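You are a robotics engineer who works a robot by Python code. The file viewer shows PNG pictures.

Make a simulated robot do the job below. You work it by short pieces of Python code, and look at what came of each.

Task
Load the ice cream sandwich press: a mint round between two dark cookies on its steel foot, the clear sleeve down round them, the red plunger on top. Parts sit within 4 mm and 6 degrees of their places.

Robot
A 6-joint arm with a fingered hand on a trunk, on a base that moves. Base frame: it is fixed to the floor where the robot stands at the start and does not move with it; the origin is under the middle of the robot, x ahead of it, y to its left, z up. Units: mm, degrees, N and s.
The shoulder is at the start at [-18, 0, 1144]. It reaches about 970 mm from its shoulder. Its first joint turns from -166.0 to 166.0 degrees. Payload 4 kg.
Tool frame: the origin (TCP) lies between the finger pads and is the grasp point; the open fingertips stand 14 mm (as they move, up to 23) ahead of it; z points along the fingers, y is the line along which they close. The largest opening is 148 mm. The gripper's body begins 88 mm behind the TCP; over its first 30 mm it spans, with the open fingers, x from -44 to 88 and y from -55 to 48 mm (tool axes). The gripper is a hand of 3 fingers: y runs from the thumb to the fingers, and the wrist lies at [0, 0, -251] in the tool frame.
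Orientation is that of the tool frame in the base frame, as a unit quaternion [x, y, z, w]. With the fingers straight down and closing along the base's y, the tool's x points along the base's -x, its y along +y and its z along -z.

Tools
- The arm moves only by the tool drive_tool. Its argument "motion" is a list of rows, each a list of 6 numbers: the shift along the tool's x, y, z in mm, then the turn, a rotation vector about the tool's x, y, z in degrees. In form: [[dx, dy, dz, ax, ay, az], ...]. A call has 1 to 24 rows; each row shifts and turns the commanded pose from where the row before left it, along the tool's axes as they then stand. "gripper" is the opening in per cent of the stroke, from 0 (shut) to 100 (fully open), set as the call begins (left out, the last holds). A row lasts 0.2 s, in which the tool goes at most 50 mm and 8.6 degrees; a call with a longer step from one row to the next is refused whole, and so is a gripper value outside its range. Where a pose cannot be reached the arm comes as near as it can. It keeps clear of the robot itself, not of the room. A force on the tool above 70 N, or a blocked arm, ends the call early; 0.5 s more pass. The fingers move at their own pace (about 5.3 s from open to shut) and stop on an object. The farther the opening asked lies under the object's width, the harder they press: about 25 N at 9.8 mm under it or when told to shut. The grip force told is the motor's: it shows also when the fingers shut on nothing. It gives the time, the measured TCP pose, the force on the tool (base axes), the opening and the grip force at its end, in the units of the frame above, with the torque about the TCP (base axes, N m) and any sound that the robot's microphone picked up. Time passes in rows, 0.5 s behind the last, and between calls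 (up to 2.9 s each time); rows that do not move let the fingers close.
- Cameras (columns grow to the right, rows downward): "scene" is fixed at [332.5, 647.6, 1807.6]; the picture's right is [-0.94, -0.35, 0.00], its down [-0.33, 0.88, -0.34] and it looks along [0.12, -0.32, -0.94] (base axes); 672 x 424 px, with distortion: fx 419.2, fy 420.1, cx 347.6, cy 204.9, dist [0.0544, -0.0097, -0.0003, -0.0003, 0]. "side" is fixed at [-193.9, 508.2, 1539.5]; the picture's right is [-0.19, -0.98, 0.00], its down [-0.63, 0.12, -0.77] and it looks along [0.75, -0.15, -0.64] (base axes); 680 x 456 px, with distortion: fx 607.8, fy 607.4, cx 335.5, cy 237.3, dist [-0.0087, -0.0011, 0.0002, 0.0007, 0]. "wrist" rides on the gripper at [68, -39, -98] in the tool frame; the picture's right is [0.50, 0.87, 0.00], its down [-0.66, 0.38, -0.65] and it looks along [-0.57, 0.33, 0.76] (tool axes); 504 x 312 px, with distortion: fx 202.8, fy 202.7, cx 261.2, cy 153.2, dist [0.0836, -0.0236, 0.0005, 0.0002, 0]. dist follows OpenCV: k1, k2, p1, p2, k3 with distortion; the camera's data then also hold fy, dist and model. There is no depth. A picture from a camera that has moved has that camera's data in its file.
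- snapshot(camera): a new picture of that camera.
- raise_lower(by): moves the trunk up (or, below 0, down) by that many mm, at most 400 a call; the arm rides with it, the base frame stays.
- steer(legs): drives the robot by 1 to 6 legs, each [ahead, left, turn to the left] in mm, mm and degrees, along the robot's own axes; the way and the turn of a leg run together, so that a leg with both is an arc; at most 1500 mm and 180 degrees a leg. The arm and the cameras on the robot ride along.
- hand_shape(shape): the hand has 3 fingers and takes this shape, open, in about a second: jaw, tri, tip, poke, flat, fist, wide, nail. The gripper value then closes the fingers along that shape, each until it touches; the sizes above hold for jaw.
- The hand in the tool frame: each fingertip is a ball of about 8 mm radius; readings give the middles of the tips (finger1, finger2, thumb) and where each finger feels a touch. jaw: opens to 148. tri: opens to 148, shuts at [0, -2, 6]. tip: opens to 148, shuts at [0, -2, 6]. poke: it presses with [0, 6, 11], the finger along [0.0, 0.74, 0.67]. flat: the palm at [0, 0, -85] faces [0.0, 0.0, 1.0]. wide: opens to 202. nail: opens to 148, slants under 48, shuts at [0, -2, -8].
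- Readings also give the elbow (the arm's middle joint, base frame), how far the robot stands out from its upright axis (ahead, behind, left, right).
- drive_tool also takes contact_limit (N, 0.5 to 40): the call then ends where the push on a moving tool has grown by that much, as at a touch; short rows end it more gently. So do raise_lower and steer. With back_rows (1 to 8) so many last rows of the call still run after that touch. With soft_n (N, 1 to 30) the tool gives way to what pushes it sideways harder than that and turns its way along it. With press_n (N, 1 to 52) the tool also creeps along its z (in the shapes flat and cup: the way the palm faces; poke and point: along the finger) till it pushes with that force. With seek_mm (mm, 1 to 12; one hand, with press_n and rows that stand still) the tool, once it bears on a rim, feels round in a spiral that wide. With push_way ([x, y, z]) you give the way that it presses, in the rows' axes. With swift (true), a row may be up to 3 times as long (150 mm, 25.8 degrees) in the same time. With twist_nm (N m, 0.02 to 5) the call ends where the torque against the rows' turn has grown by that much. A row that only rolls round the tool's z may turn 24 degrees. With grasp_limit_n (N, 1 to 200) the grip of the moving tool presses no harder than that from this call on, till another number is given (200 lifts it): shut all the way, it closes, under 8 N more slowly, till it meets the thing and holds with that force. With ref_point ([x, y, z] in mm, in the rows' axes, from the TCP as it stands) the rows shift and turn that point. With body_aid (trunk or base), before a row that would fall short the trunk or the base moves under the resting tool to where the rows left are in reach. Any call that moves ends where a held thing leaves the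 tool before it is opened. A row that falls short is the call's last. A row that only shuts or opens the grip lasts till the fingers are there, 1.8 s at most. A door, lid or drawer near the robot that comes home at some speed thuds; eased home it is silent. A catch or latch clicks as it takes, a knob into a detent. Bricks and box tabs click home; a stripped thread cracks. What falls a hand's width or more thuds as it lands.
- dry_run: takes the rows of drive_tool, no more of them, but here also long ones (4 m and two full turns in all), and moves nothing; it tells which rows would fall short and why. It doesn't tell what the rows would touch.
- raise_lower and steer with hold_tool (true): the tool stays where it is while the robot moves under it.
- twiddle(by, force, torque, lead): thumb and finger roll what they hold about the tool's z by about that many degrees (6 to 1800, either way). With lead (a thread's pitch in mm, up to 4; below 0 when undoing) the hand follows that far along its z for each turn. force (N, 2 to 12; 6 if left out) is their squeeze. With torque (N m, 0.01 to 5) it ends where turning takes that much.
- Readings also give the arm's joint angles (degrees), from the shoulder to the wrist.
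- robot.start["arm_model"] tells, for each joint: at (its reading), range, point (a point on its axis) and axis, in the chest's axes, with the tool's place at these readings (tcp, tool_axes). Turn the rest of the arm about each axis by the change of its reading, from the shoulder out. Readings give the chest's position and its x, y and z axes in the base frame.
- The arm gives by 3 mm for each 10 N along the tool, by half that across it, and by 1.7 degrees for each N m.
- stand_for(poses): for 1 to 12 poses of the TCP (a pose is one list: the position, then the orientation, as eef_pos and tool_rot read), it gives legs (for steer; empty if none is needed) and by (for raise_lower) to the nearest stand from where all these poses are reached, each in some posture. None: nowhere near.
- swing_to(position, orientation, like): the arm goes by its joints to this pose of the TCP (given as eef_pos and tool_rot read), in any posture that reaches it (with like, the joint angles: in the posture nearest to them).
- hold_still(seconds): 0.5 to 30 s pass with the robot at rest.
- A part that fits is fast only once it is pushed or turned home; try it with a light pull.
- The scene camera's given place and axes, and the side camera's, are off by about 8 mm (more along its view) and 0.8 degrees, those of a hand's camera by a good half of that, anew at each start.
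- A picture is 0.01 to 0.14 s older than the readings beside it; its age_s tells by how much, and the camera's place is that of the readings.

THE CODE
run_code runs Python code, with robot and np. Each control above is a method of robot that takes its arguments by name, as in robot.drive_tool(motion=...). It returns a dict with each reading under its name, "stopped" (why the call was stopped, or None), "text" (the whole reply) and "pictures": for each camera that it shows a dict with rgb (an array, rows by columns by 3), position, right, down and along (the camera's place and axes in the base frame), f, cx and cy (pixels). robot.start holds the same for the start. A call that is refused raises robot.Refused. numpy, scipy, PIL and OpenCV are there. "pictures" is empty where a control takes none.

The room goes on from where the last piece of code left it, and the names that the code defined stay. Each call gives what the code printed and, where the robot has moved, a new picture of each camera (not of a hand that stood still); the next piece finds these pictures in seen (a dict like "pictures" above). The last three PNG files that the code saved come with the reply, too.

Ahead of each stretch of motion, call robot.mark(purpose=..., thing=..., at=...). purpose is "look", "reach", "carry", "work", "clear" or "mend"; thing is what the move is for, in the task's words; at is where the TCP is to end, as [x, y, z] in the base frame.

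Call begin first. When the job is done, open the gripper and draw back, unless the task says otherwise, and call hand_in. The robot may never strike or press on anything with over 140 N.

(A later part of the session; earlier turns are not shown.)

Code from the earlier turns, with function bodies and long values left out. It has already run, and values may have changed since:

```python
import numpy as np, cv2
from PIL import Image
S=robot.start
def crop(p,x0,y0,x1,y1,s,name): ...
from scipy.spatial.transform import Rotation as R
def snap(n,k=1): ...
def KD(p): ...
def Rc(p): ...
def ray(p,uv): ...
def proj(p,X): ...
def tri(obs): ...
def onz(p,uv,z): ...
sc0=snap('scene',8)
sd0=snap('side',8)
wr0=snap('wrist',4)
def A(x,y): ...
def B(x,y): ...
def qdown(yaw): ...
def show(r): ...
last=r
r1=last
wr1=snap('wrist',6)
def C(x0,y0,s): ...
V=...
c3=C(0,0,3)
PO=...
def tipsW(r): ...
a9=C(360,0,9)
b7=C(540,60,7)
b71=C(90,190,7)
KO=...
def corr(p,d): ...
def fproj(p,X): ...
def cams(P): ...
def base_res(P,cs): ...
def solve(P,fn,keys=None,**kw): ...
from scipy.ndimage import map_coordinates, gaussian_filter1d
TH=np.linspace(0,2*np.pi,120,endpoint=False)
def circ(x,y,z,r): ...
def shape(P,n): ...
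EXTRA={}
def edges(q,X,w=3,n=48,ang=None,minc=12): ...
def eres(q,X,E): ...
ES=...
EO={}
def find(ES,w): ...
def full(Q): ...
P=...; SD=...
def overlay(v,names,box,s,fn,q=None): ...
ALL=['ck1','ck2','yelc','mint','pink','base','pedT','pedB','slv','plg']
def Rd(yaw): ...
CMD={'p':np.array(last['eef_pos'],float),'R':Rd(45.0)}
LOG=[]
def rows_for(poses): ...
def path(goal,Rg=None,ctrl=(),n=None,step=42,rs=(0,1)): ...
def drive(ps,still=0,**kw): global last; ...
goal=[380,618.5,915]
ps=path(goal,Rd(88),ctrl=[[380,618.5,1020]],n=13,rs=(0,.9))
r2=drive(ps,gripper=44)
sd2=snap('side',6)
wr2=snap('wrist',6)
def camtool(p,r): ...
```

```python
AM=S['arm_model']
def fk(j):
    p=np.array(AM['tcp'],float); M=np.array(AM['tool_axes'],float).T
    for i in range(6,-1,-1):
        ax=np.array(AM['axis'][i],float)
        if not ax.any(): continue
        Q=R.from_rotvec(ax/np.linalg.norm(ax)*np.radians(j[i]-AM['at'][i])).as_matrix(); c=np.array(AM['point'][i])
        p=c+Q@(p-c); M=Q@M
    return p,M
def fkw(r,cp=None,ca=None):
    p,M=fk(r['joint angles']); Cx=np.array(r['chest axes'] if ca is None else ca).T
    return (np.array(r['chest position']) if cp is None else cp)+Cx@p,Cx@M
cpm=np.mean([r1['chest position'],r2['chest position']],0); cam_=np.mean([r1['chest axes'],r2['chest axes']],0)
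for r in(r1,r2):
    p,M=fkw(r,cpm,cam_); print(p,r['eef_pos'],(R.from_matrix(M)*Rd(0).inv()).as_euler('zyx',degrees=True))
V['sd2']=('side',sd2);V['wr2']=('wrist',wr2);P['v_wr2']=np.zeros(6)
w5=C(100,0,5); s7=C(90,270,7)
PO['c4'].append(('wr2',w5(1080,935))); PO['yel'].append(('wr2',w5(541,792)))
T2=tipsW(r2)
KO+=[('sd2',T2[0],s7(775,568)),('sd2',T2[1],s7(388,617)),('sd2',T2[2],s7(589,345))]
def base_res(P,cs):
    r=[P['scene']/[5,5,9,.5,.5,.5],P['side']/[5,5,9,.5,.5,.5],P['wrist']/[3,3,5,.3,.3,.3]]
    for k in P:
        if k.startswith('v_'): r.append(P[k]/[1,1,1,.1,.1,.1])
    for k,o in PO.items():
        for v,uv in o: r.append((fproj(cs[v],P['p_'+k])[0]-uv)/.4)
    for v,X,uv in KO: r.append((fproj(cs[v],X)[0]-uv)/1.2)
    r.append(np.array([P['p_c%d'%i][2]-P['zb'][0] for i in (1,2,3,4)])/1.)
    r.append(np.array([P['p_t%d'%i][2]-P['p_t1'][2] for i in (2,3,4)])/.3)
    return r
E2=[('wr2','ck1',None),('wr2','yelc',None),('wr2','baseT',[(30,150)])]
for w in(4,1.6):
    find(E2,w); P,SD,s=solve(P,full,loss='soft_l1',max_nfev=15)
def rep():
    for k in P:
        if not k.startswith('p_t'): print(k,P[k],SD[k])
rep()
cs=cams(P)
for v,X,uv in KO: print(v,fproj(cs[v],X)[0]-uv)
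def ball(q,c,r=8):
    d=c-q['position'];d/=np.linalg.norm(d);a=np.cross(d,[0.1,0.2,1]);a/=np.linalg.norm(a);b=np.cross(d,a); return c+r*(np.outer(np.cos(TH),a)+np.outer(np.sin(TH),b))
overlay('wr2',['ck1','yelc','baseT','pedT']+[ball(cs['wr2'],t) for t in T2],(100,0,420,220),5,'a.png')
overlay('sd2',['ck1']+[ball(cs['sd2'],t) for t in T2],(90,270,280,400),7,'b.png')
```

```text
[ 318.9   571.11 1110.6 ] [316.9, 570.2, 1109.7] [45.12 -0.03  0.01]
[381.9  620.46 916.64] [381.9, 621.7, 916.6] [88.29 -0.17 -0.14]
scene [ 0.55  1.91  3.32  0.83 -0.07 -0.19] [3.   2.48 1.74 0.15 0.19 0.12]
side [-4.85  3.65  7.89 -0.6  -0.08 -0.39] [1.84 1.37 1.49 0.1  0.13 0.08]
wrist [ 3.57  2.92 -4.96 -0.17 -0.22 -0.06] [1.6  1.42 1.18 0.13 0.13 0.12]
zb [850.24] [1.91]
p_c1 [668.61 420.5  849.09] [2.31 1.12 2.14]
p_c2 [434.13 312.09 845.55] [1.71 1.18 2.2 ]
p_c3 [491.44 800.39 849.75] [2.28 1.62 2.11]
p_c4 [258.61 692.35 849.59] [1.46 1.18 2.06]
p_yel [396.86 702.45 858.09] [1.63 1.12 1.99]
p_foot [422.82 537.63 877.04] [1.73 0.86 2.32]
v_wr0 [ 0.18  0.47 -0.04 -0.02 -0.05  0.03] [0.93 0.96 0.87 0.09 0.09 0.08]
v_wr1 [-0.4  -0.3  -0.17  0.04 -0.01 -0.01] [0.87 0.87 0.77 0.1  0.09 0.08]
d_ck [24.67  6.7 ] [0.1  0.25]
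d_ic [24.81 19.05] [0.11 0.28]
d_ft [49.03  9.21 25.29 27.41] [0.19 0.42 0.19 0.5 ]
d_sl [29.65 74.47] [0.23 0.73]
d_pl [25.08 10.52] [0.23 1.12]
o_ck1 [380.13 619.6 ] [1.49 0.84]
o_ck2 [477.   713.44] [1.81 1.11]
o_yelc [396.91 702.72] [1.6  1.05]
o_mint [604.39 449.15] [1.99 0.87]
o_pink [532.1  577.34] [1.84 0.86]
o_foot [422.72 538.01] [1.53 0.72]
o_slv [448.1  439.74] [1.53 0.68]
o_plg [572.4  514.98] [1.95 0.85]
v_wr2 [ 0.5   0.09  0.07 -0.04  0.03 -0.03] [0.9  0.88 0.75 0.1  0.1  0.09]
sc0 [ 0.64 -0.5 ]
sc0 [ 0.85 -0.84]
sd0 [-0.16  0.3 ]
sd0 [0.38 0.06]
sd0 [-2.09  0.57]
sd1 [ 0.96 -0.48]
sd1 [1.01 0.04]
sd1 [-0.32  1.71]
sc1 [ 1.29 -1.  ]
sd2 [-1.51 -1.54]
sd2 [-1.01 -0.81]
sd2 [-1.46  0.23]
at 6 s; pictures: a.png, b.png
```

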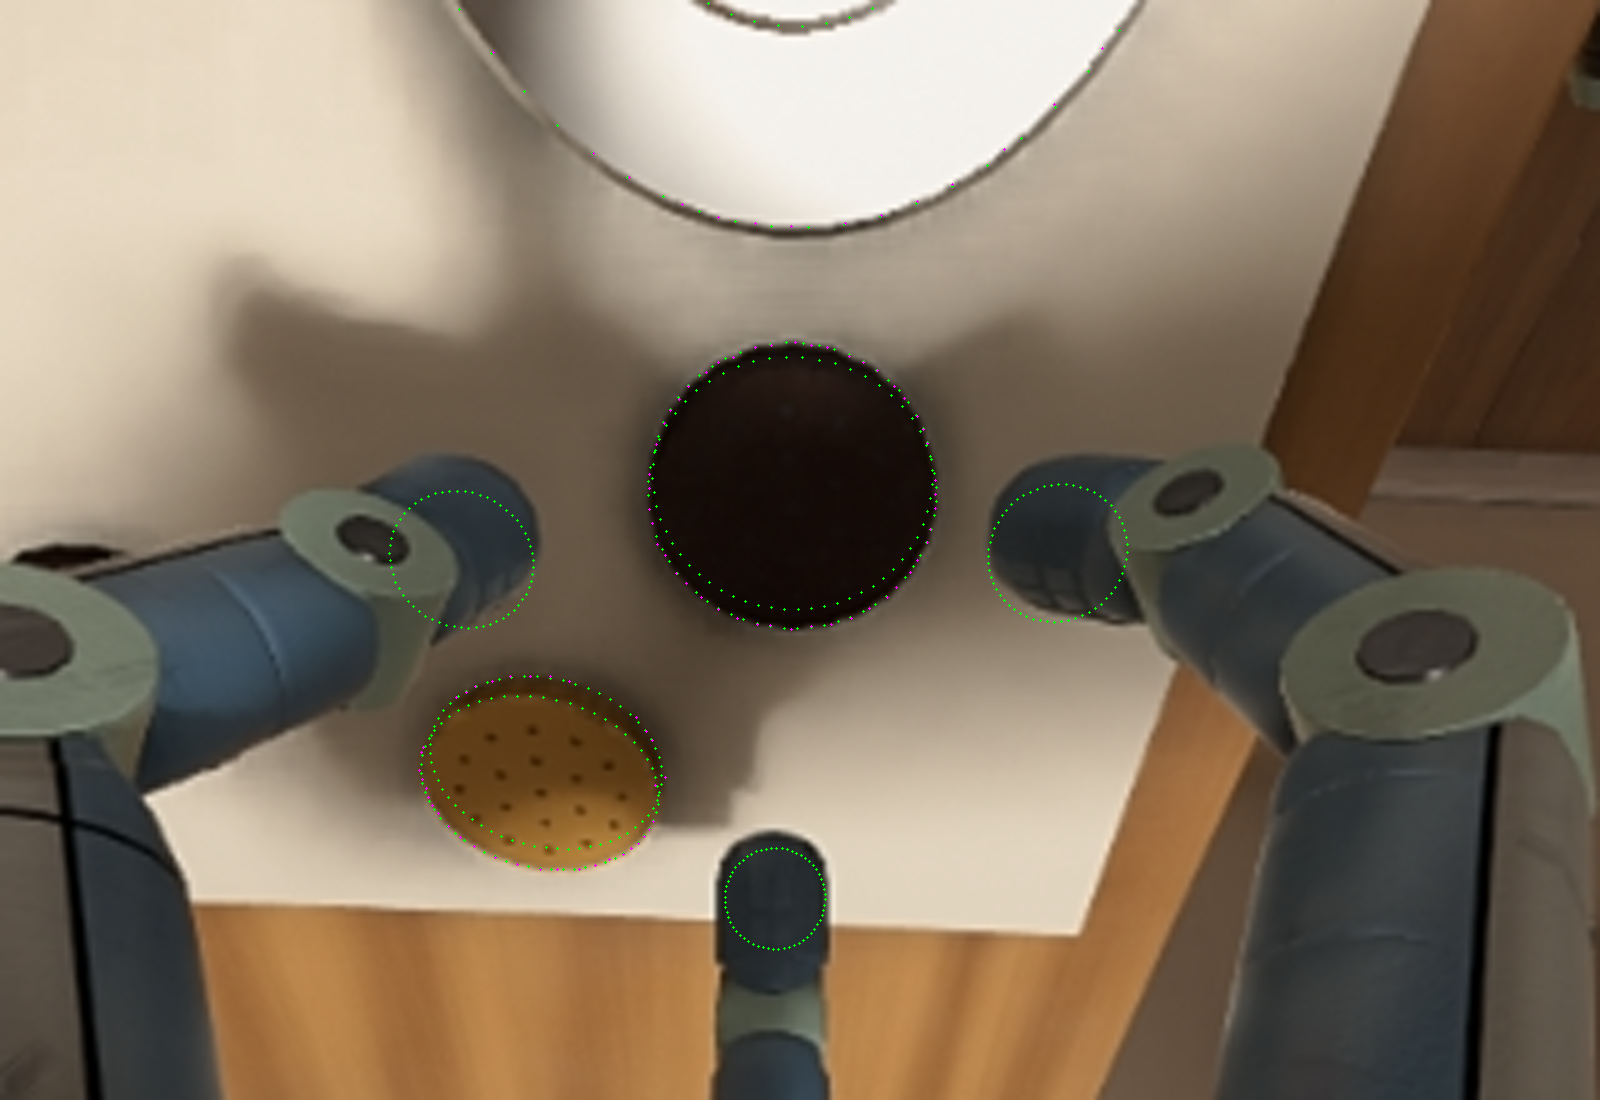

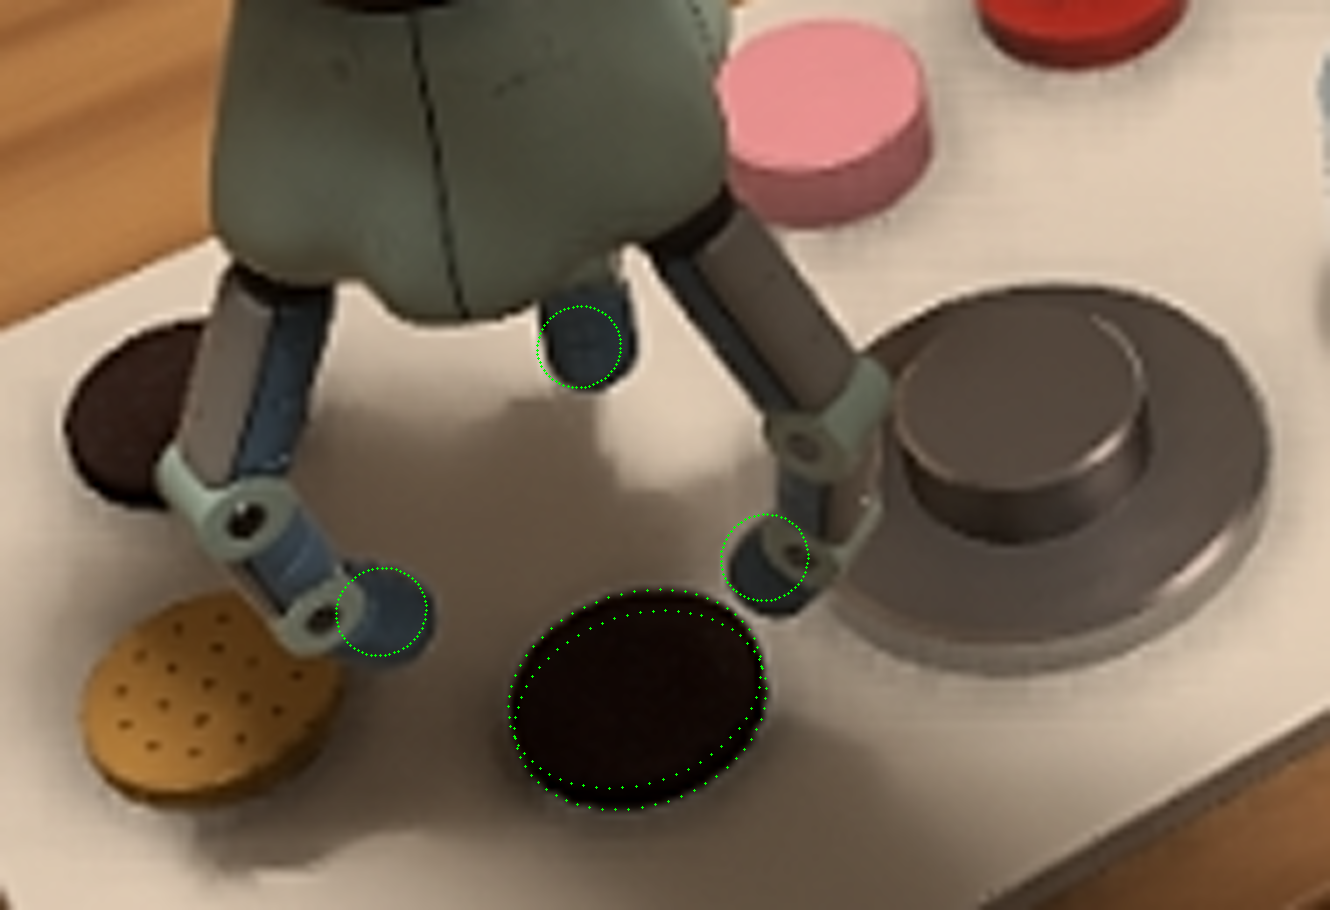

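```python
MP=np.array([68.1,-39.3,-98.]); MR=Rc(dict(right=[.5,.866,0],down=[-.6558,.3786,-.6532],along=[-.5657,.3266,.7572]))
ST={}
def state(name,r,wr,usefk=True):
    Rs=[R.from_quat(r['tool_rot']),R.from_matrix(Rc(wr).T@MR)]
    pf,Mf=fkw(r,cpm,cam_) if usefk else fkw(r)
    Rs.append(R.from_matrix(Mf)); Rm=R.concatenate(Rs).mean()
    ps=np.array([r['eef_pos'],wr['position']-Rm.apply(MP),pf]); ST[name]=dict(p=ps.mean(0),R=Rm,tips=np.array(r['fingertips']))
    P['s_'+name]=np.zeros(6); print('state',name,ps.round(1).tolist(),ps.mean(0),(Rm*Rd(0).inv()).as_euler('zyx',degrees=True))
for k in [k for k in P if k.startswith('v_')]: del P[k]
state('0',S,wr0,False);state('1',r1,wr1);state('2',r2,wr2)
def pose(P,n):
    d=P['s_'+n]; return ST[n]['p']+d[:3],R.from_rotvec(np.radians(d[3:])).as_matrix()@ST[n]['R'].as_matrix()
def cams(P):
    out={}; fx={'scene':corr(sc0,P['scene']),'side':corr(sd0,P['side'])}
    mp=MP+MR.T@P['wrist'][:3]; mr=R.from_rotvec(np.radians(P['wrist'][3:])).as_matrix()@MR
    for v,(c,p) in V.items():
        if c=='wrist':
            t,M=pose(P,v[2:]); q=dict(p); q['position']=t+M@mp; q['right'],q['down'],q['along']=mr@M.T
        else: q=dict(fx[c]); q['rgb']=p['rgb']
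        out[v]=q
    return out
TO=[('sc0',0,a9(776,514)),('sc0',1,a9(162,335)),('sd0',0,b7(523,918)),('sd0',1,b7(128,515)),('sd0',2,b7(912,632)),
('sd1',0,b71(864,840)),('sd1',1,b71(165,465)),('sd1',2,b71(1052,203)),('sc1',1,C(290,290,8)(421,490)),
('sd2',0,s7(775,569)),('sd2',1,s7(387,617)),('sd2',2,s7(588,346)),
('wr2',0,w5(1066,535)),('wr2',1,w5(773,886)),('wr2',2,w5(460,533)),('wr0',1,c3(766,622))]
def base_res(P,cs):
    r=[P['scene']/[5,5,9,.5,.5,.5],P['side']/[5,5,9,.5,.5,.5],P['wrist']/[3,3,5,.3,.3,.3]]
    for k in P:
        if k.startswith('s_'): r.append(P[k]/[.6,.6,.6,.07,.07,.07])
    for k,o in PO.items():
        for v,uv in o: r.append((fproj(cs[v],P['p_'+k])[0]-uv)/.4)
    for v,i,uv in TO:
        t,M=pose(P,v[2:]); r.append((fproj(cs[v],t+M@ST[v[2:]]['tips'][i])[0]-uv)/.8)
    r.append(np.array([P['p_c%d'%i][2]-P['zb'][0] for i in (1,2,3,4)])/1.)
    r.append(np.array([P['p_t%d'%i][2]-P['p_t1'][2] for i in (2,3,4)])/.3)
    return r
def full(Q):
    cs=cams(Q); r=base_res(Q,cs); sh={}
    for (v,n),E in EO.items():
        if n not in sh: sh[n]=shape(Q,n)
        if len(E): r.append(eres(cs[v],sh[n],E)/.8)
    for f in PRI.values(): r.append(np.atleast_1d(f(Q)))
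    return r
PRI={}
import time; t0=time.time()
P,SD,s=solve(P,full,loss='soft_l1',max_nfev=15); rep(); print(time.time()-t0)
cs=cams(P)
for v,i,uv in TO:
    t,M=pose(P,v[2:]); print(v,i,fproj(cs[v],t+M@ST[v[2:]]['tips'][i])[0]-uv)
print(pose(P,'2')[0])
```

```text
state 0 [[410.3, 20.1, 1110.1], [409.5, 17.7, 1109.6], [410.7, 21.3, 1111.3]] [ 410.15   19.7  1110.33] [-0.08 -0.02 -0.06]
state 1 [[316.9, 570.2, 1109.7], [317.4, 570.0, 1110.8], [318.9, 571.1, 1110.6]] [ 317.72  570.43 1110.36] [45.07 -0.   -0.  ]
state 2 [[381.9, 621.7, 916.6], [381.9, 620.3, 916.3], [381.9, 620.5, 916.6]] [381.9  620.81 916.52] [88.32 -0.17 -0.15]
scene [ 0.12  0.61  3.32  0.91 -0.13 -0.14] [2.84 2.47 1.65 0.14 0.18 0.11]
side [-3.26  3.25  8.35 -0.61  0.04 -0.4 ] [1.76 1.54 1.45 0.11 0.12 0.08]
wrist [ 4.56  4.56 -6.   -0.32 -0.22 -0.02] [0.52 0.51 0.66 0.11 0.1  0.1 ]
zb [852.37] [0.92]
p_c1 [666.99 421.26 851.41] [1.32 0.98 1.31]
p_c2 [433.13 313.04 848.04] [1.09 1.03 1.38]
p_c3 [490.33 799.98 851.68] [1.43 1.34 1.33]
p_c4 [258.01 692.01 851.55] [0.9  0.94 1.23]
p_yel [395.92 702.16 860.23] [0.78 0.9  1.1 ]
p_foot [421.88 537.78 879.17] [1.08 0.75 1.71]
d_ck [24.62  6.67] [0.1  0.37]
d_ic [24.74 19.1 ] [0.13 0.4 ]
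d_ft [48.94  9.13 25.18 27.25] [0.18 0.54 0.23 0.67]
d_sl [29.57 74.23] [0.3  0.96]
d_pl [24.98 10.7 ] [0.35 1.73]
o_ck1 [379.32 619.56] [0.66 0.67]
o_ck2 [475.93 713.21] [0.83 0.89]
o_yelc [395.99 702.45] [0.73 0.81]
o_mint [603.08 449.73] [1.   0.75]
o_pink [530.9  577.52] [0.85 0.74]
o_foot [421.86 538.19] [0.68 0.61]
o_slv [447.21 440.07] [0.8  0.61]
o_plg [571.12 515.33] [1.05 0.76]
s_0 [0.17 0.39 0.1  0.01 0.01 0.03] [0.61 0.74 0.56 0.06 0.07 0.06]
s_1 [ 0.12 -0.11  0.01 -0.02 -0.02 -0.02] [0.5  0.5  0.5  0.07 0.07 0.06]
s_2 [-0.32 -0.29 -0.04 -0.   -0.   -0.02] [0.57 0.55 0.51 0.07 0.07 0.07]
3.7718605995178223
sc0 0 [ 0.63 -0.54]
sc0 1 [ 0.8  -0.95]
sd0 0 [0.39 0.44]
sd0 1 [0.8  0.13]
sd0 2 [-1.45  0.65]
sd1 0 [ 0.35 -0.98]
sd1 1 [ 0.61 -0.36]
sd1 2 [-0.71  1.27]
sc1 1 [ 0.42 -0.98]
sd2 0 [-0.53 -1.01]
sd2 1 [ 0.14 -0.2 ]
sd2 2 [-0.25  0.68]
wr2 0 [-2.    0.05]
wr2 1 [ 0.34 -0.64]
wr2 2 [1.06 1.4 ]
wr0 1 [0.19 0.45]
[381.58 620.52 916.48]
at 6 s; pictures: none, as the robot has not moved
```

```python
CMD['p']=np.array([381.6,620.5,916.5]); CMD['R']=Rd(88.3)
robot.mark(purpose="reach",thing="dark cookie",at=[379.4,619.6,866])
r=drive(path([379.4,619.6,873],ctrl=[[379.4,619.6,900]],n=4))
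def down(d,step=1.5):
    k=int(np.ceil(d/step)); return [(CMD['p']-[0,0,d*(i+1)/k],CMD['R']) for i in range(k)]
r3=drive(down(12),contact_limit=3)
```

```text
t: 7.0
eef_pos: [377.6, 619.1, 873.1]
tool_rot: [-0.697, 0.717, -0.002, 0.0]
wrist_force: [0.0, -0.3, 0.2]
torque: [0.05, -0.01, 0.0]
grip_width: 64.8
finger_force: 0.1
shape: jaw
fingertips: [[35.3, 19.9, 6.2], [-35.3, 20.2, 6.5], [-1.0, -41.2, 6.4]]
joint angles: [-1.4, 36.7, 0.0, 103.6, -0.8, 33.2, -131.2]
elbow: [225.9, 458.5, 1395.4]
joints allow a turn about the tool's z of: [300.0, -40.0]
trunk travel left (down, up): [-292.0, 25.0]
robot x, y, heading: [48.7, 264.1, 44.9]
stands out: [546.0, 263.0, 398.0, 260.0]
chest position: [9.3, 232.2, 1148.8]
chest axes: [[0.701, 0.7045, -0.1111], [-0.7089, 0.7053, 0.0], [0.0784, 0.0787, 0.9938]]
stopped: None cmd [379.4 619.6 873. ] meas-cmd [-1.8 -0.5  0.1] rot err [-0.16 -0.16  0.08]
t: 8.6
eef_pos: [378.3, 618.9, 867.8]
tool_rot: [-0.697, 0.717, -0.002, 0.0]
wrist_force: [0.8, -0.8, -0.3]
torque: [0.0, 0.02, 0.0]
grip_width: 65.6
finger_force: 0.1
shape: jaw
fingertips: [[35.3, 19.9, 6.2], [-35.3, 20.2, 6.5], [-1.0, -41.2, 6.4]]
touch: [-, [-34.9, 22.3, 15.2], -]
joint angles: [-1.4, 37.3, 0.0, 103.6, -0.7, 32.6, -131.3]
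elbow: [225.2, 461.5, 1385.3]
joints allow a turn about the tool's z of: [300.0, -40.0]
trunk travel left (down, up): [-292.0, 25.0]
robot x, y, heading: [48.7, 264.1, 44.9]
stands out: [546.0, 264.0, 398.0, 260.0]
chest position: [9.3, 232.1, 1148.8]
chest axes: [[0.701, 0.7045, -0.1111], [-0.7089, 0.7053, 0.0], [0.0784, 0.0787, 0.9938]]
stopped in row 6: the force on the tool changed by as much as was asked; the commanded pose now lies on the row's line, as far along as the tool got
stopped: stopped in row 6: the force on the tool changed by as much as was asked; the commanded pose now lies on the row's line, as far along as the tool got cmd [379.4 619.6 861. ] meas-cmd [-1.1 -0.7  6.8] rot err [-0.16 -0.16  0.08]
at 9 s; pictures: scene, wrist, side
```

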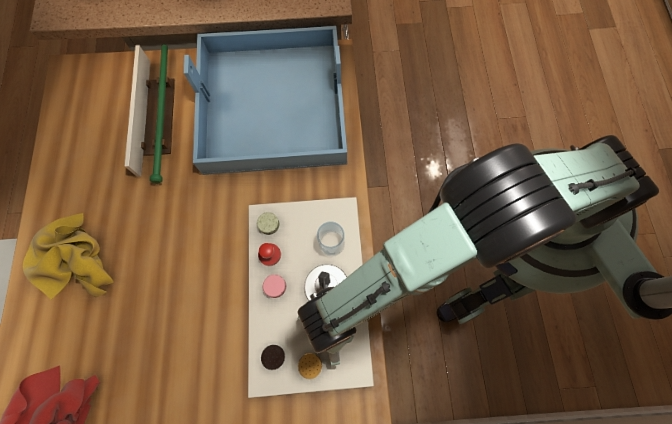

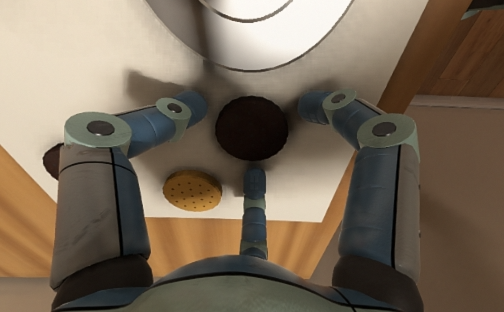

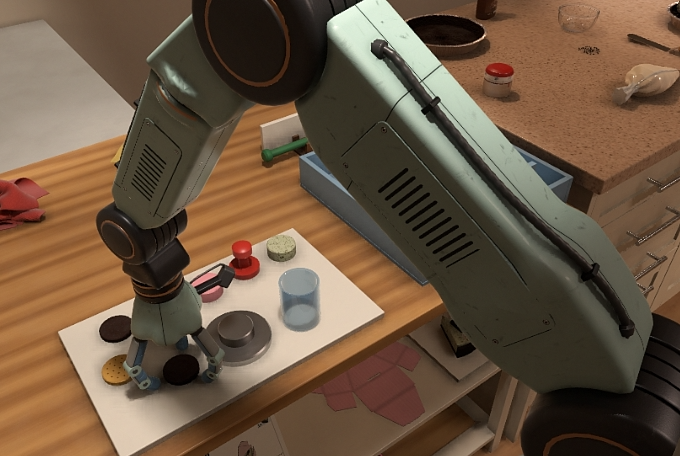

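```python
def addstate(n,r=None):
    r=r or last; w=snap('wrist',5); s_=snap('side',5); V['wr'+n]=('wrist',w); V['sd'+n]=('side',s_); state(n,r,w)
addstate('3')
E3=[('wr3','ck1',[(110,70)]),('wr3','yelc',None),('wr3','baseT',[(30,150)])]
PRI['touch3']=lambda Q:(pose(Q,'3')[0][2]-15.2-Q['zb'][0])/.6
for w in(3,1.6):
    find(E3,w); P,SD,s=solve(P,full,loss='soft_l1',max_nfev=10)
print('tool',pose(P,'3')[0],'ck1',P['o_ck1'],'foot',P['o_foot'],P['zb'],P['d_ck'],P['d_ft'],P['wrist'])
overlay('wr3',['ck1','yelc','baseT','pedT'],(100,0,420,220),5,'a.png')
```

```text
state 3 [[378.3, 618.9, 867.8], [378.3, 618.9, 867.1], [378.9, 618.8, 868.3]] [378.49 618.87 867.72] [88.4  -0.17 -0.08]
tool [378.38 618.42 867.57] ck1 [379.37 619.79] foot [422.11 538.44] [852.41] [24.63  6.76] [48.98  8.88 25.19 27.03] [ 4.67  4.48 -6.1  -0.3  -0.2  -0.03]
at 9 s; pictures: a.png
```

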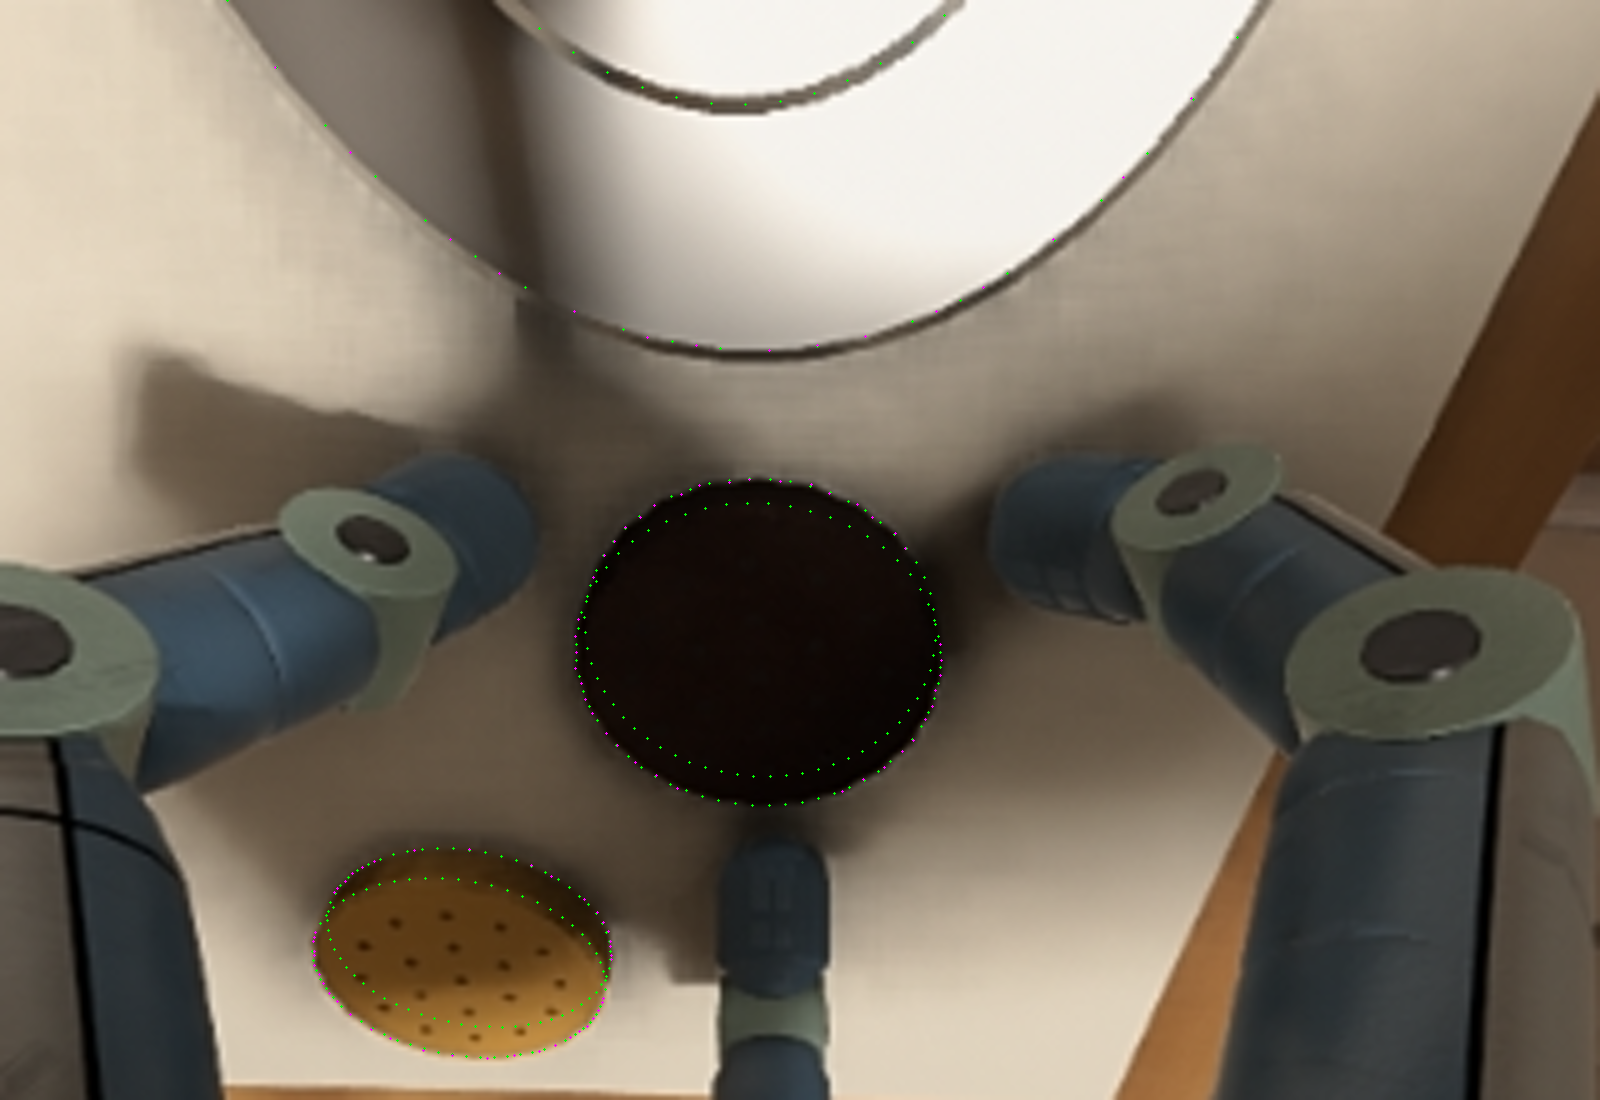

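```python
CMD['p']=pose(P,'3')[0].copy()
def drive(ps,still=0,**kw):
    global last
    rows=rows_for(ps)+[[0]*6]*still
    r=robot.drive_tool(motion=rows,**kw); last=r
    if ps: CMD['p'],CMD['R']=ps[-1][0].copy(),ps[-1][1]
    print('\n'.join(l for l in r['text'].split('\n') if not l.startswith(('elbow','joints allow','trunk','robot x','stands','chest axes'))))
    print('cmd',CMD['p'],'meas-cmd',np.array(r['eef_pos'])-CMD['p'],'rot err',np.degrees((R.from_quat(r['tool_rot'])*CMD['R'].inv()).as_rotvec()))
    LOG.append((CMD['p'].copy(),CMD['R'],r))
    return r
r=drive([(CMD['p']+[.8,1.1,0],CMD['R'])],still=7,gripper=0,grasp_limit_n=6)
```

```text
t: 10.3
eef_pos: [379.9, 618.1, 867.6]
tool_rot: [-0.697, 0.717, -0.003, 0.001]
wrist_force: [-0.6, 0.5, 0.1]
mean force: [-0.11, -0.18, 0.31]
torque: [0.01, -0.01, 0.01]
grip_width: 45.1
finger_force: 5.6
shape: jaw
fingertips: [[26.1, 15.2, 5.8], [-27.7, 14.7, 5.9], [-0.4, -30.2, 4.8]]
touch: [[21.0, 13.2, 7.9], [-21.8, 13.7, 7.2], [-0.6, -23.8, 7.7]]
joint angles: [-1.2, 37.4, 0.0, 103.5, -0.7, 32.6, -131.4]
chest position: [9.3, 232.2, 1148.8]
cmd [379.18 619.52 867.57] meas-cmd [ 0.72 -1.42  0.03] rot err [-0.17 -0.32  0.08]
at 10 s; pictures: scene, wrist, side
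```

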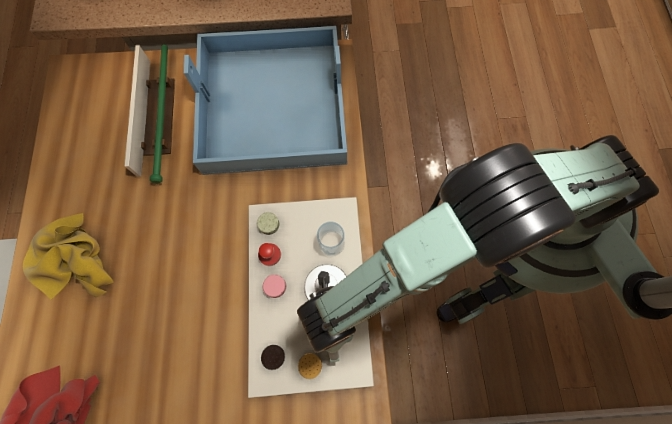

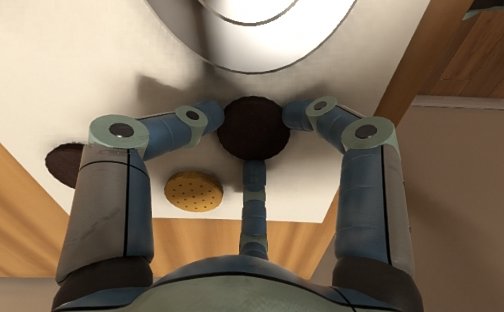

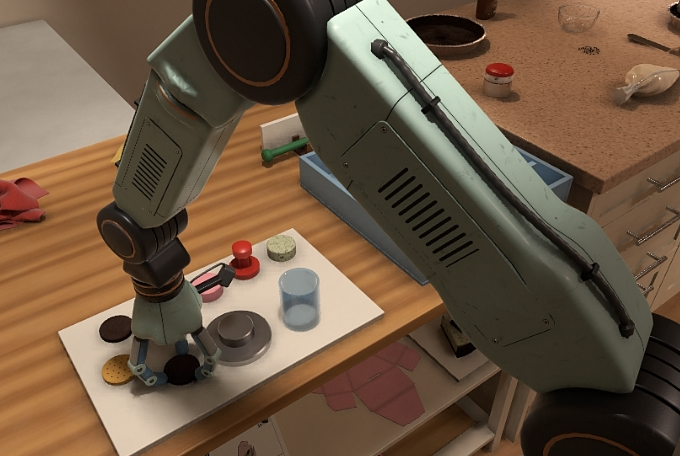

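```python
addstate('4')
F=P['o_foot'].copy()
robot.mark(purpose="carry",thing="dark cookie",at=[F[0],F[1],895])
p0=CMD['p'].copy()
ps=path([F[0],F[1],903],ctrl=[p0+[0,0,35],p0+[0,0,75],[F[0],F[1],940]],n=11)
print(np.array([p for p,_ in ps]))
r=drive(ps)
```

```text
state 4 [[379.9, 618.1, 867.6], [379.6, 617.6, 868.0], [380.5, 617.8, 867.8]] [379.99 617.85 867.79] [88.33 -0.28 -0.1 ]
[[379.2  619.49 873.59]
 [379.41 619.09 883.53]
 [380.53 616.97 896.71]
 [383.89 610.63 911.04]
 [390.23 598.65 922.41]
 [398.37 583.27 928.13]
 [406.69 567.57 928.5 ]
 [413.97 553.82 924.52]
 [419.2  543.93 917.25]
 [421.67 539.27 908.91]
 [422.11 538.44 903.  ]]
t: 12.4
eef_pos: [417.6, 547.3, 920.4]
tool_rot: [-0.696, 0.718, 0.001, -0.002]
wrist_force: [0.3, 0.2, 0.6]
torque: [-0.01, 0.01, -0.02]
grip_width: 28.9
finger_force: 0.1
shape: jaw
fingertips: [[19.3, 11.1, 6.7], [-19.1, 10.7, 6.1], [-0.4, -22.9, 6.2]]
joint angles: [8.0, 29.6, 0.0, 107.3, 1.5, 37.0, -142.4]
chest position: [9.5, 232.2, 1148.8]
stopped in row 9: the held thing left the tool; the commanded pose is now the measured one
cmd [422.11 538.44 903.  ] meas-cmd [-4.51  8.86 17.4 ] rot err [-0.08  0.24 -0.08]
at 12 s; pictures: scene, wrist, side
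```

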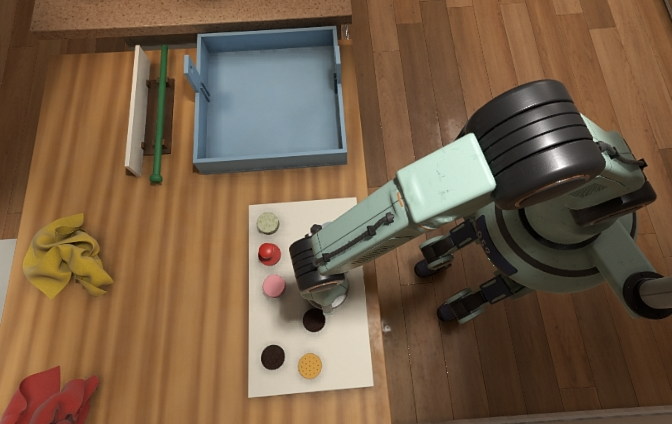

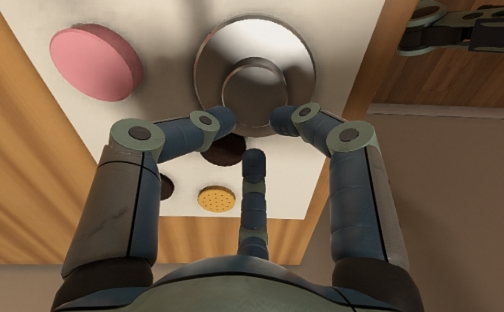

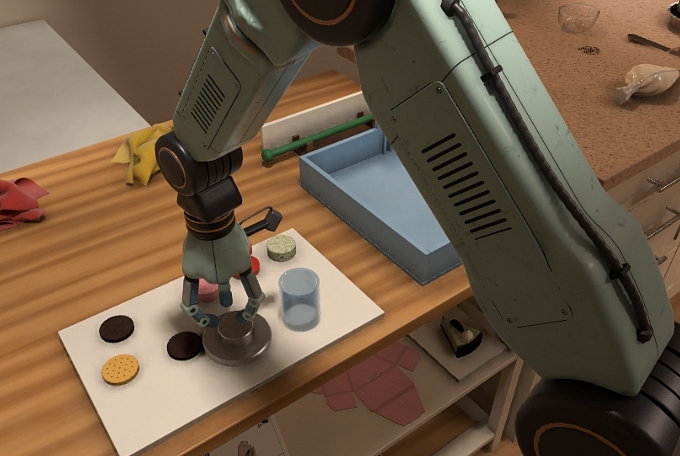

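```python
addstate('5')
def gam(p,g=.55):
    q=dict(p); q['rgb']=((p['rgb']/255.)**g*255).astype(np.uint8); return q
crop(gam(V['wr4'][1]),150,70,360,200,7,'a.png'); crop(gam(V['wr5'][1],.7),150,0,360,220,6,'b.png')
a=Image.fromarray(gam(V['sd4'][1],.7)['rgb'][320:400,120:240]).resize((1200,800),Image.BICUBIC)
b=Image.fromarray(gam(V['sd5'][1],.7)['rgb'][290:370,160:280]).resize((1200,800),Image.BICUBIC)
Image.fromarray(np.vstack([a,b])).save('c.png')
```

```text
state 5 [[417.6, 547.3, 920.4], [417.0, 547.2, 920.3], [418.1, 547.3, 920.8]] [417.56 547.27 920.49] [88.32  0.2  -0.12]
at 13 s; pictures: a.png, b.png, c.png
```

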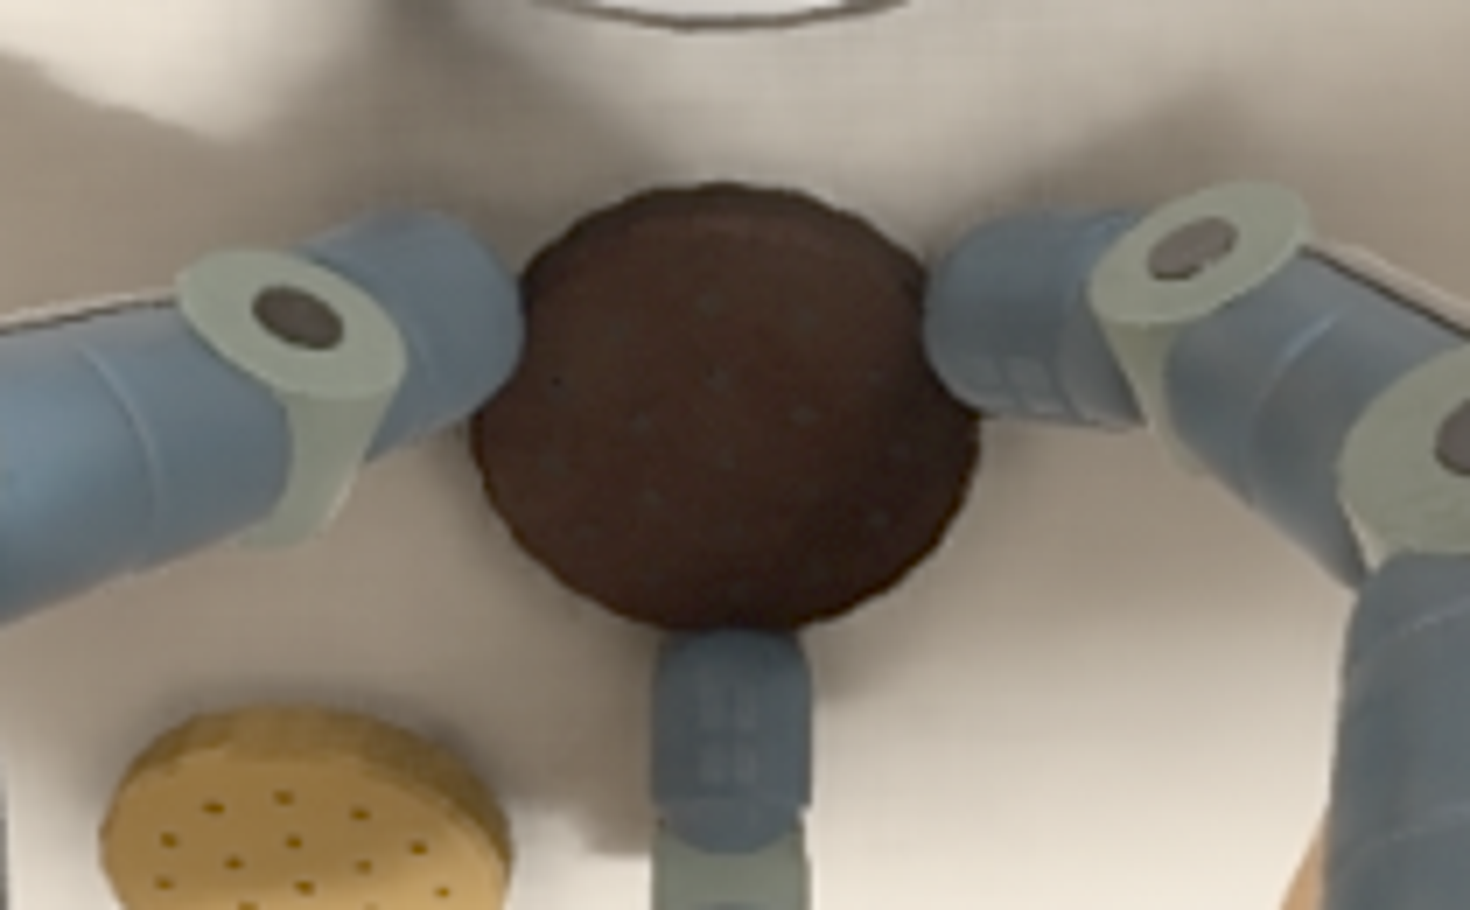

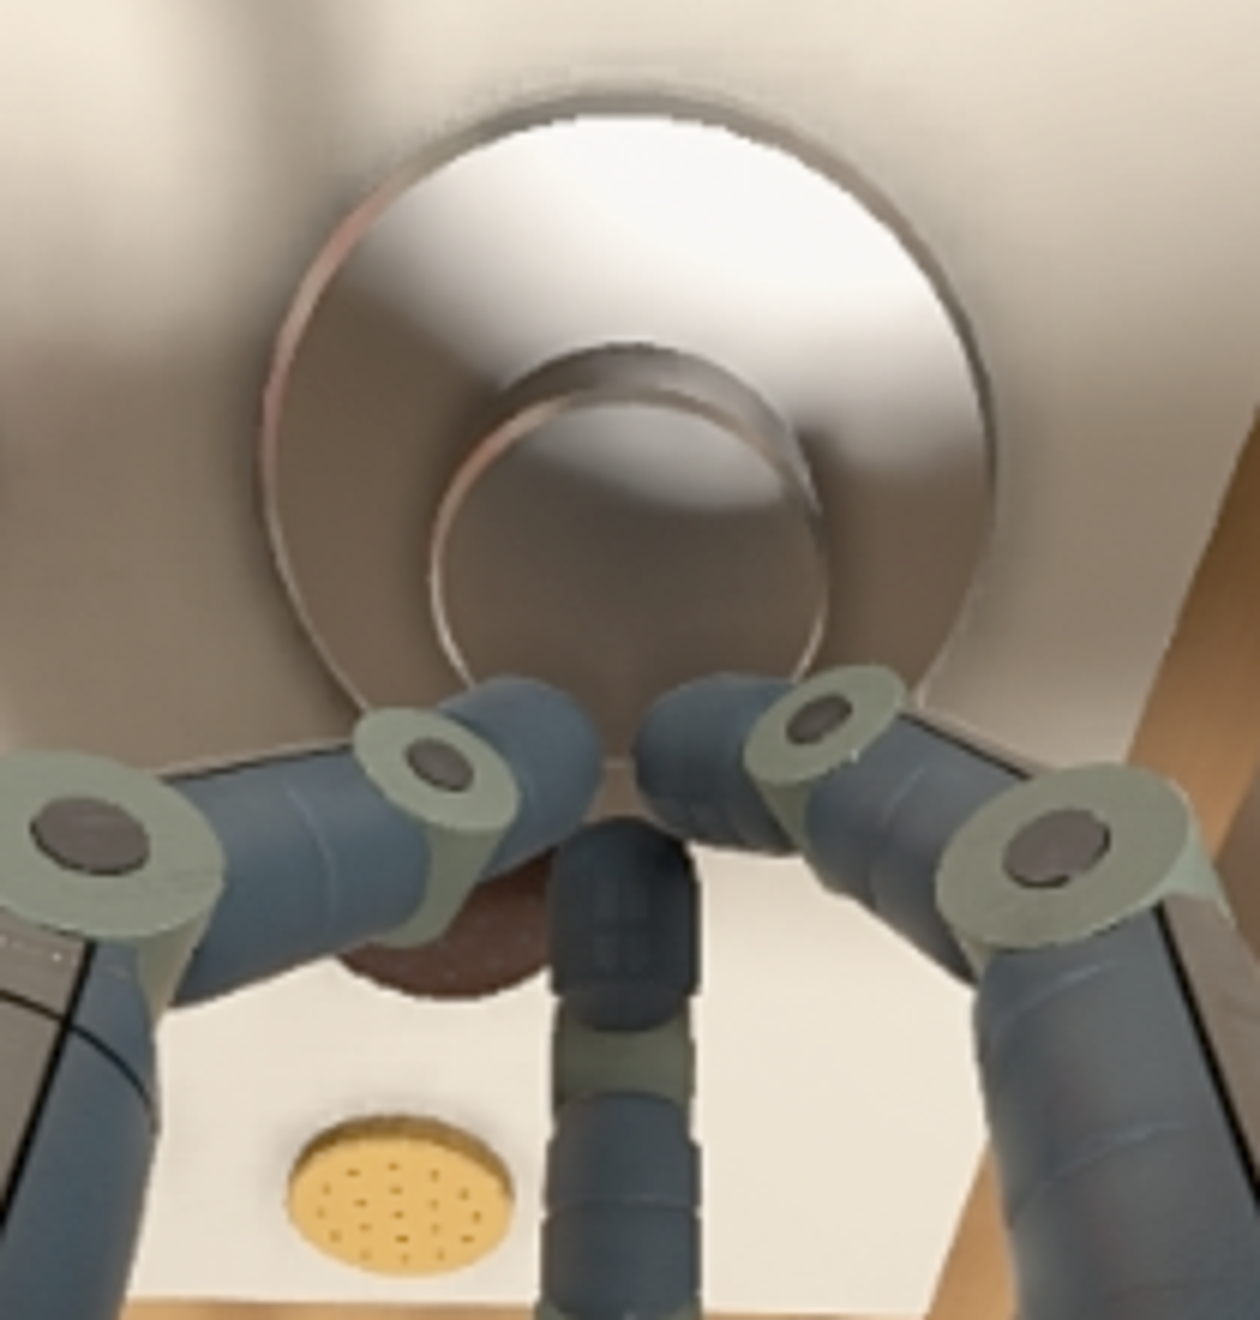

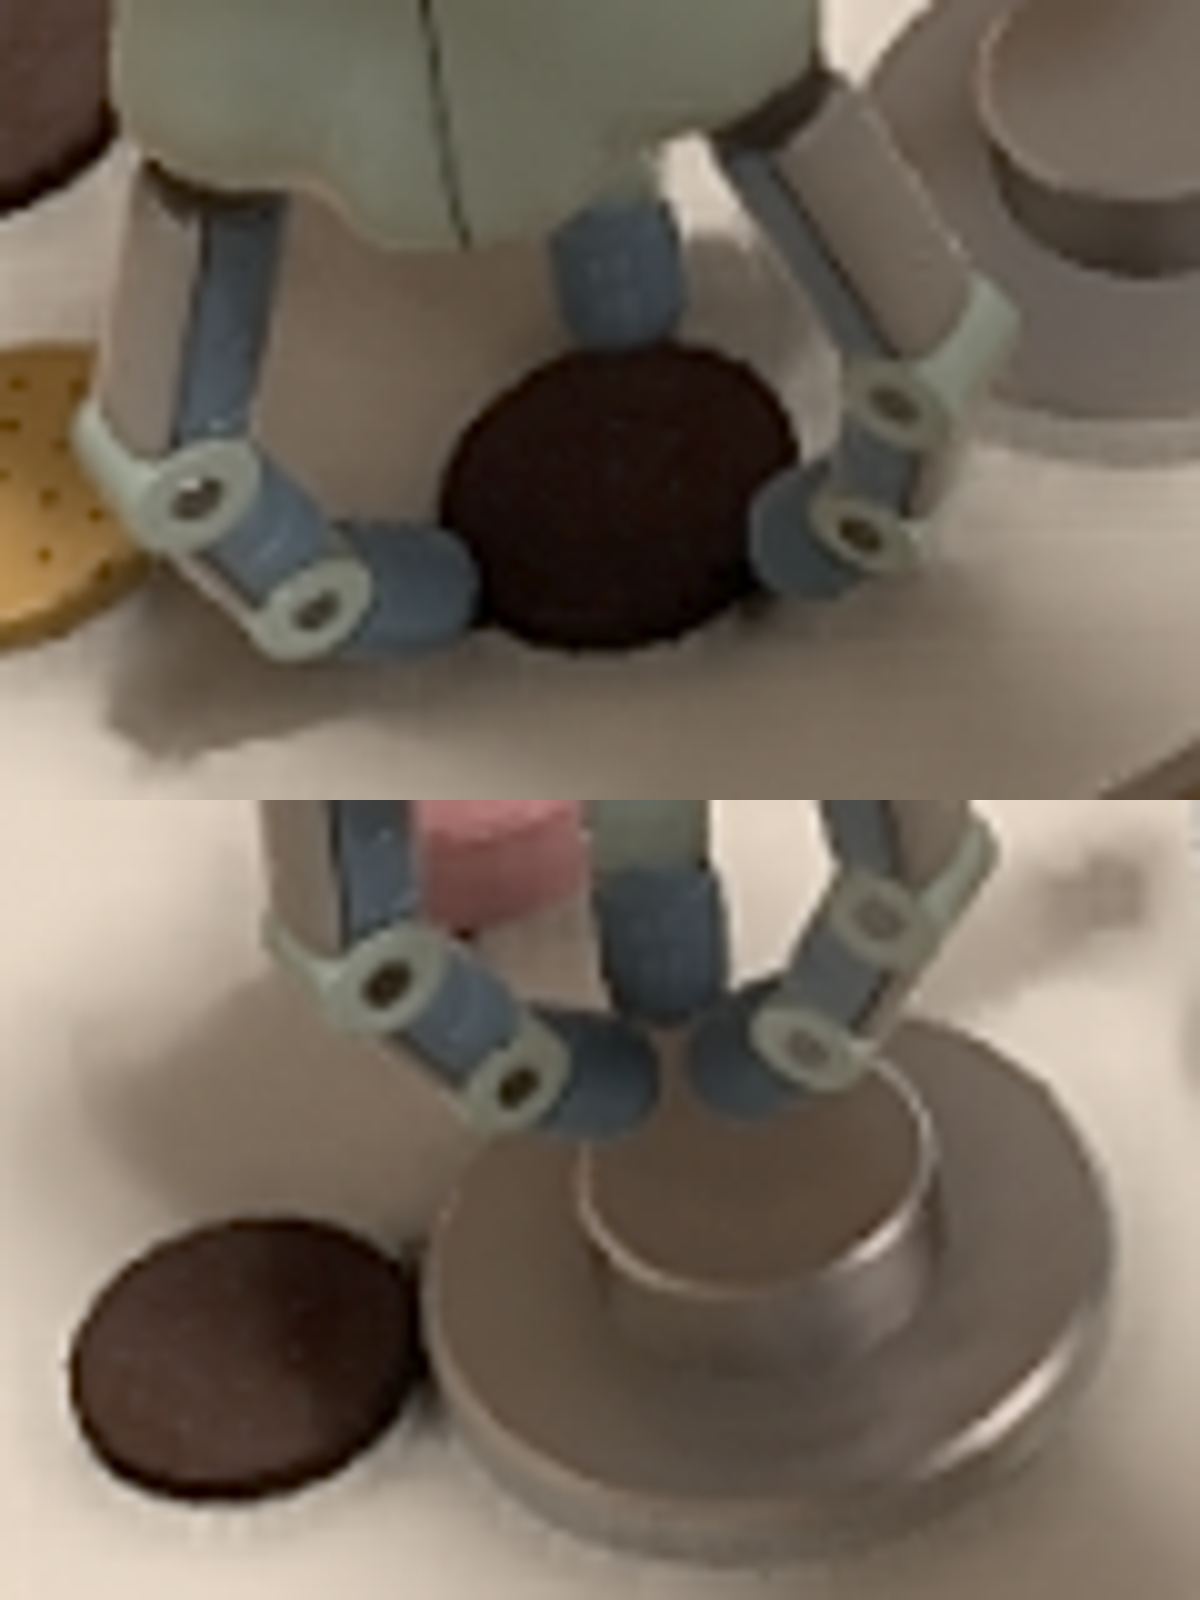

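```python
P['o_ck1b']=onz(cams(P)['sd5'],C(160,290,10)(245,555),857)[:2]; P['o_footb']=P['o_foot'].copy()
def cyl(x,y,z0,z1,r): return np.r_[circ(x,y,z0,r),circ(x,y,z1,r)]
EXTRA['ck1b']=lambda Q:cyl(*Q['o_ck1b'],Q['zb'][0],Q['zb'][0]+Q['d_ck'][1],Q['d_ck'][0])
print(P['o_ck1b'])
V['sc5']=('scene',snap('scene',5))
E5=[('wr5','yelc',None),('wr5','pink',None),('wr5','pinkT',None),('sd5','ck1b',[(40,300)]),('sc5','ck1b',[(0,220)]),('wr5','ck1b',[(70,125)])]
for w in(3,1.6):
    find(E5,w); P,SD,s=solve(P,full,keys=[k for k in P if k!='o_footb'],loss='soft_l1',max_nfev=10)
print('tool',pose(P,'5')[0],'ck1b',P['o_ck1b'],'foot',P['o_foot'],P['zb'],P['d_ck'],P['d_ic'],P['d_ft'],P['wrist'])
overlay('wr5',['ck1b','yelc','base','pedT','pedB','pink'],(40,0,340,220),5,'a.png')
overlay('sd5',['ck1b','base','pedT','pedB'],(160,290,280,370),10,'b.png')
def wcam(P):
    q=dict(wr0); q['position']=MP+MR.T@P['wrist'][:3]; q['right'],q['down'],q['along']=R.from_rotvec(np.radians(P['wrist'][3:])).as_matrix()@MR; return q
q=wcam(P)
def hub(uv,f,hw):
    o,d=ray(q,uv); a=np.radians({'th':-90,'f1':30}[f]); e=np.array([np.cos(a),np.sin(a),0]); n=np.array([-e[1],e[0],0]); n*=np.sign(n@o)
    X=o+d*(hw-n@o)/(n@d); return np.array([X@e,X[2]])
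w7=C(150,70,7); w6=C(150,0,6)
for nm,a,b in[('open',c3(297,224),c3(1190,228)),('65',w5(373,540),w5(1189,493)),('touch',w5(373,540),w5(1191,492)),('grasp',w7(297,317),w7(1193,247)),('shut',w6(440,765),w6(819,718))]:
    print(nm,'distal hub',hub(a,'th',9),hub(b,'f1',9))
for nm,a,b in[('open',c3(257,381),c3(1218,383)),('65',w5(15,641),w5(1416,646)),('grasp',(121,130),(366,131)),('shut',w6(90,835),w6(1057,847))]:
    print(nm,'mid hub',hub(a,'th',10),hub(b,'f1',10))
print(r['pictures'].keys())
```

```text
[421.55 614.5 ]
tool [417.92 546.65 920.68] ck1b [421.84 614.63] foot [421.84 538.49] [852.33] [24.62  6.82] [24.65 18.99] [48.98  8.92 25.18 27.08] [ 4.76  4.72 -6.25 -0.37 -0.2  -0.03]
open distal hub [ 77.65 -16.73] [ 77.23 -16.69]
65 distal hub [ 47.48 -16.09] [ 53.83 -12.49]
touch distal hub [ 47.48 -16.09] [ 54.02 -12.48]
grasp distal hub [ 39.08 -15.45] [ 45.52 -11.03]
shut distal hub [ 22.83 -13.9 ] [26.87 -9.22]
open mid hub [ 65.27 -48.14] [ 65.65 -48.68]
65 mid hub [ 61.67 -45.99] [ 60.32 -45.43]
grasp mid hub [ 57.21 -43.92] [ 55.67 -43.29]
shut mid hub [ 43.94 -40.02] [ 41.71 -39.81]
dict_keys([])
at 13 s; pictures: a.png, b.png
```

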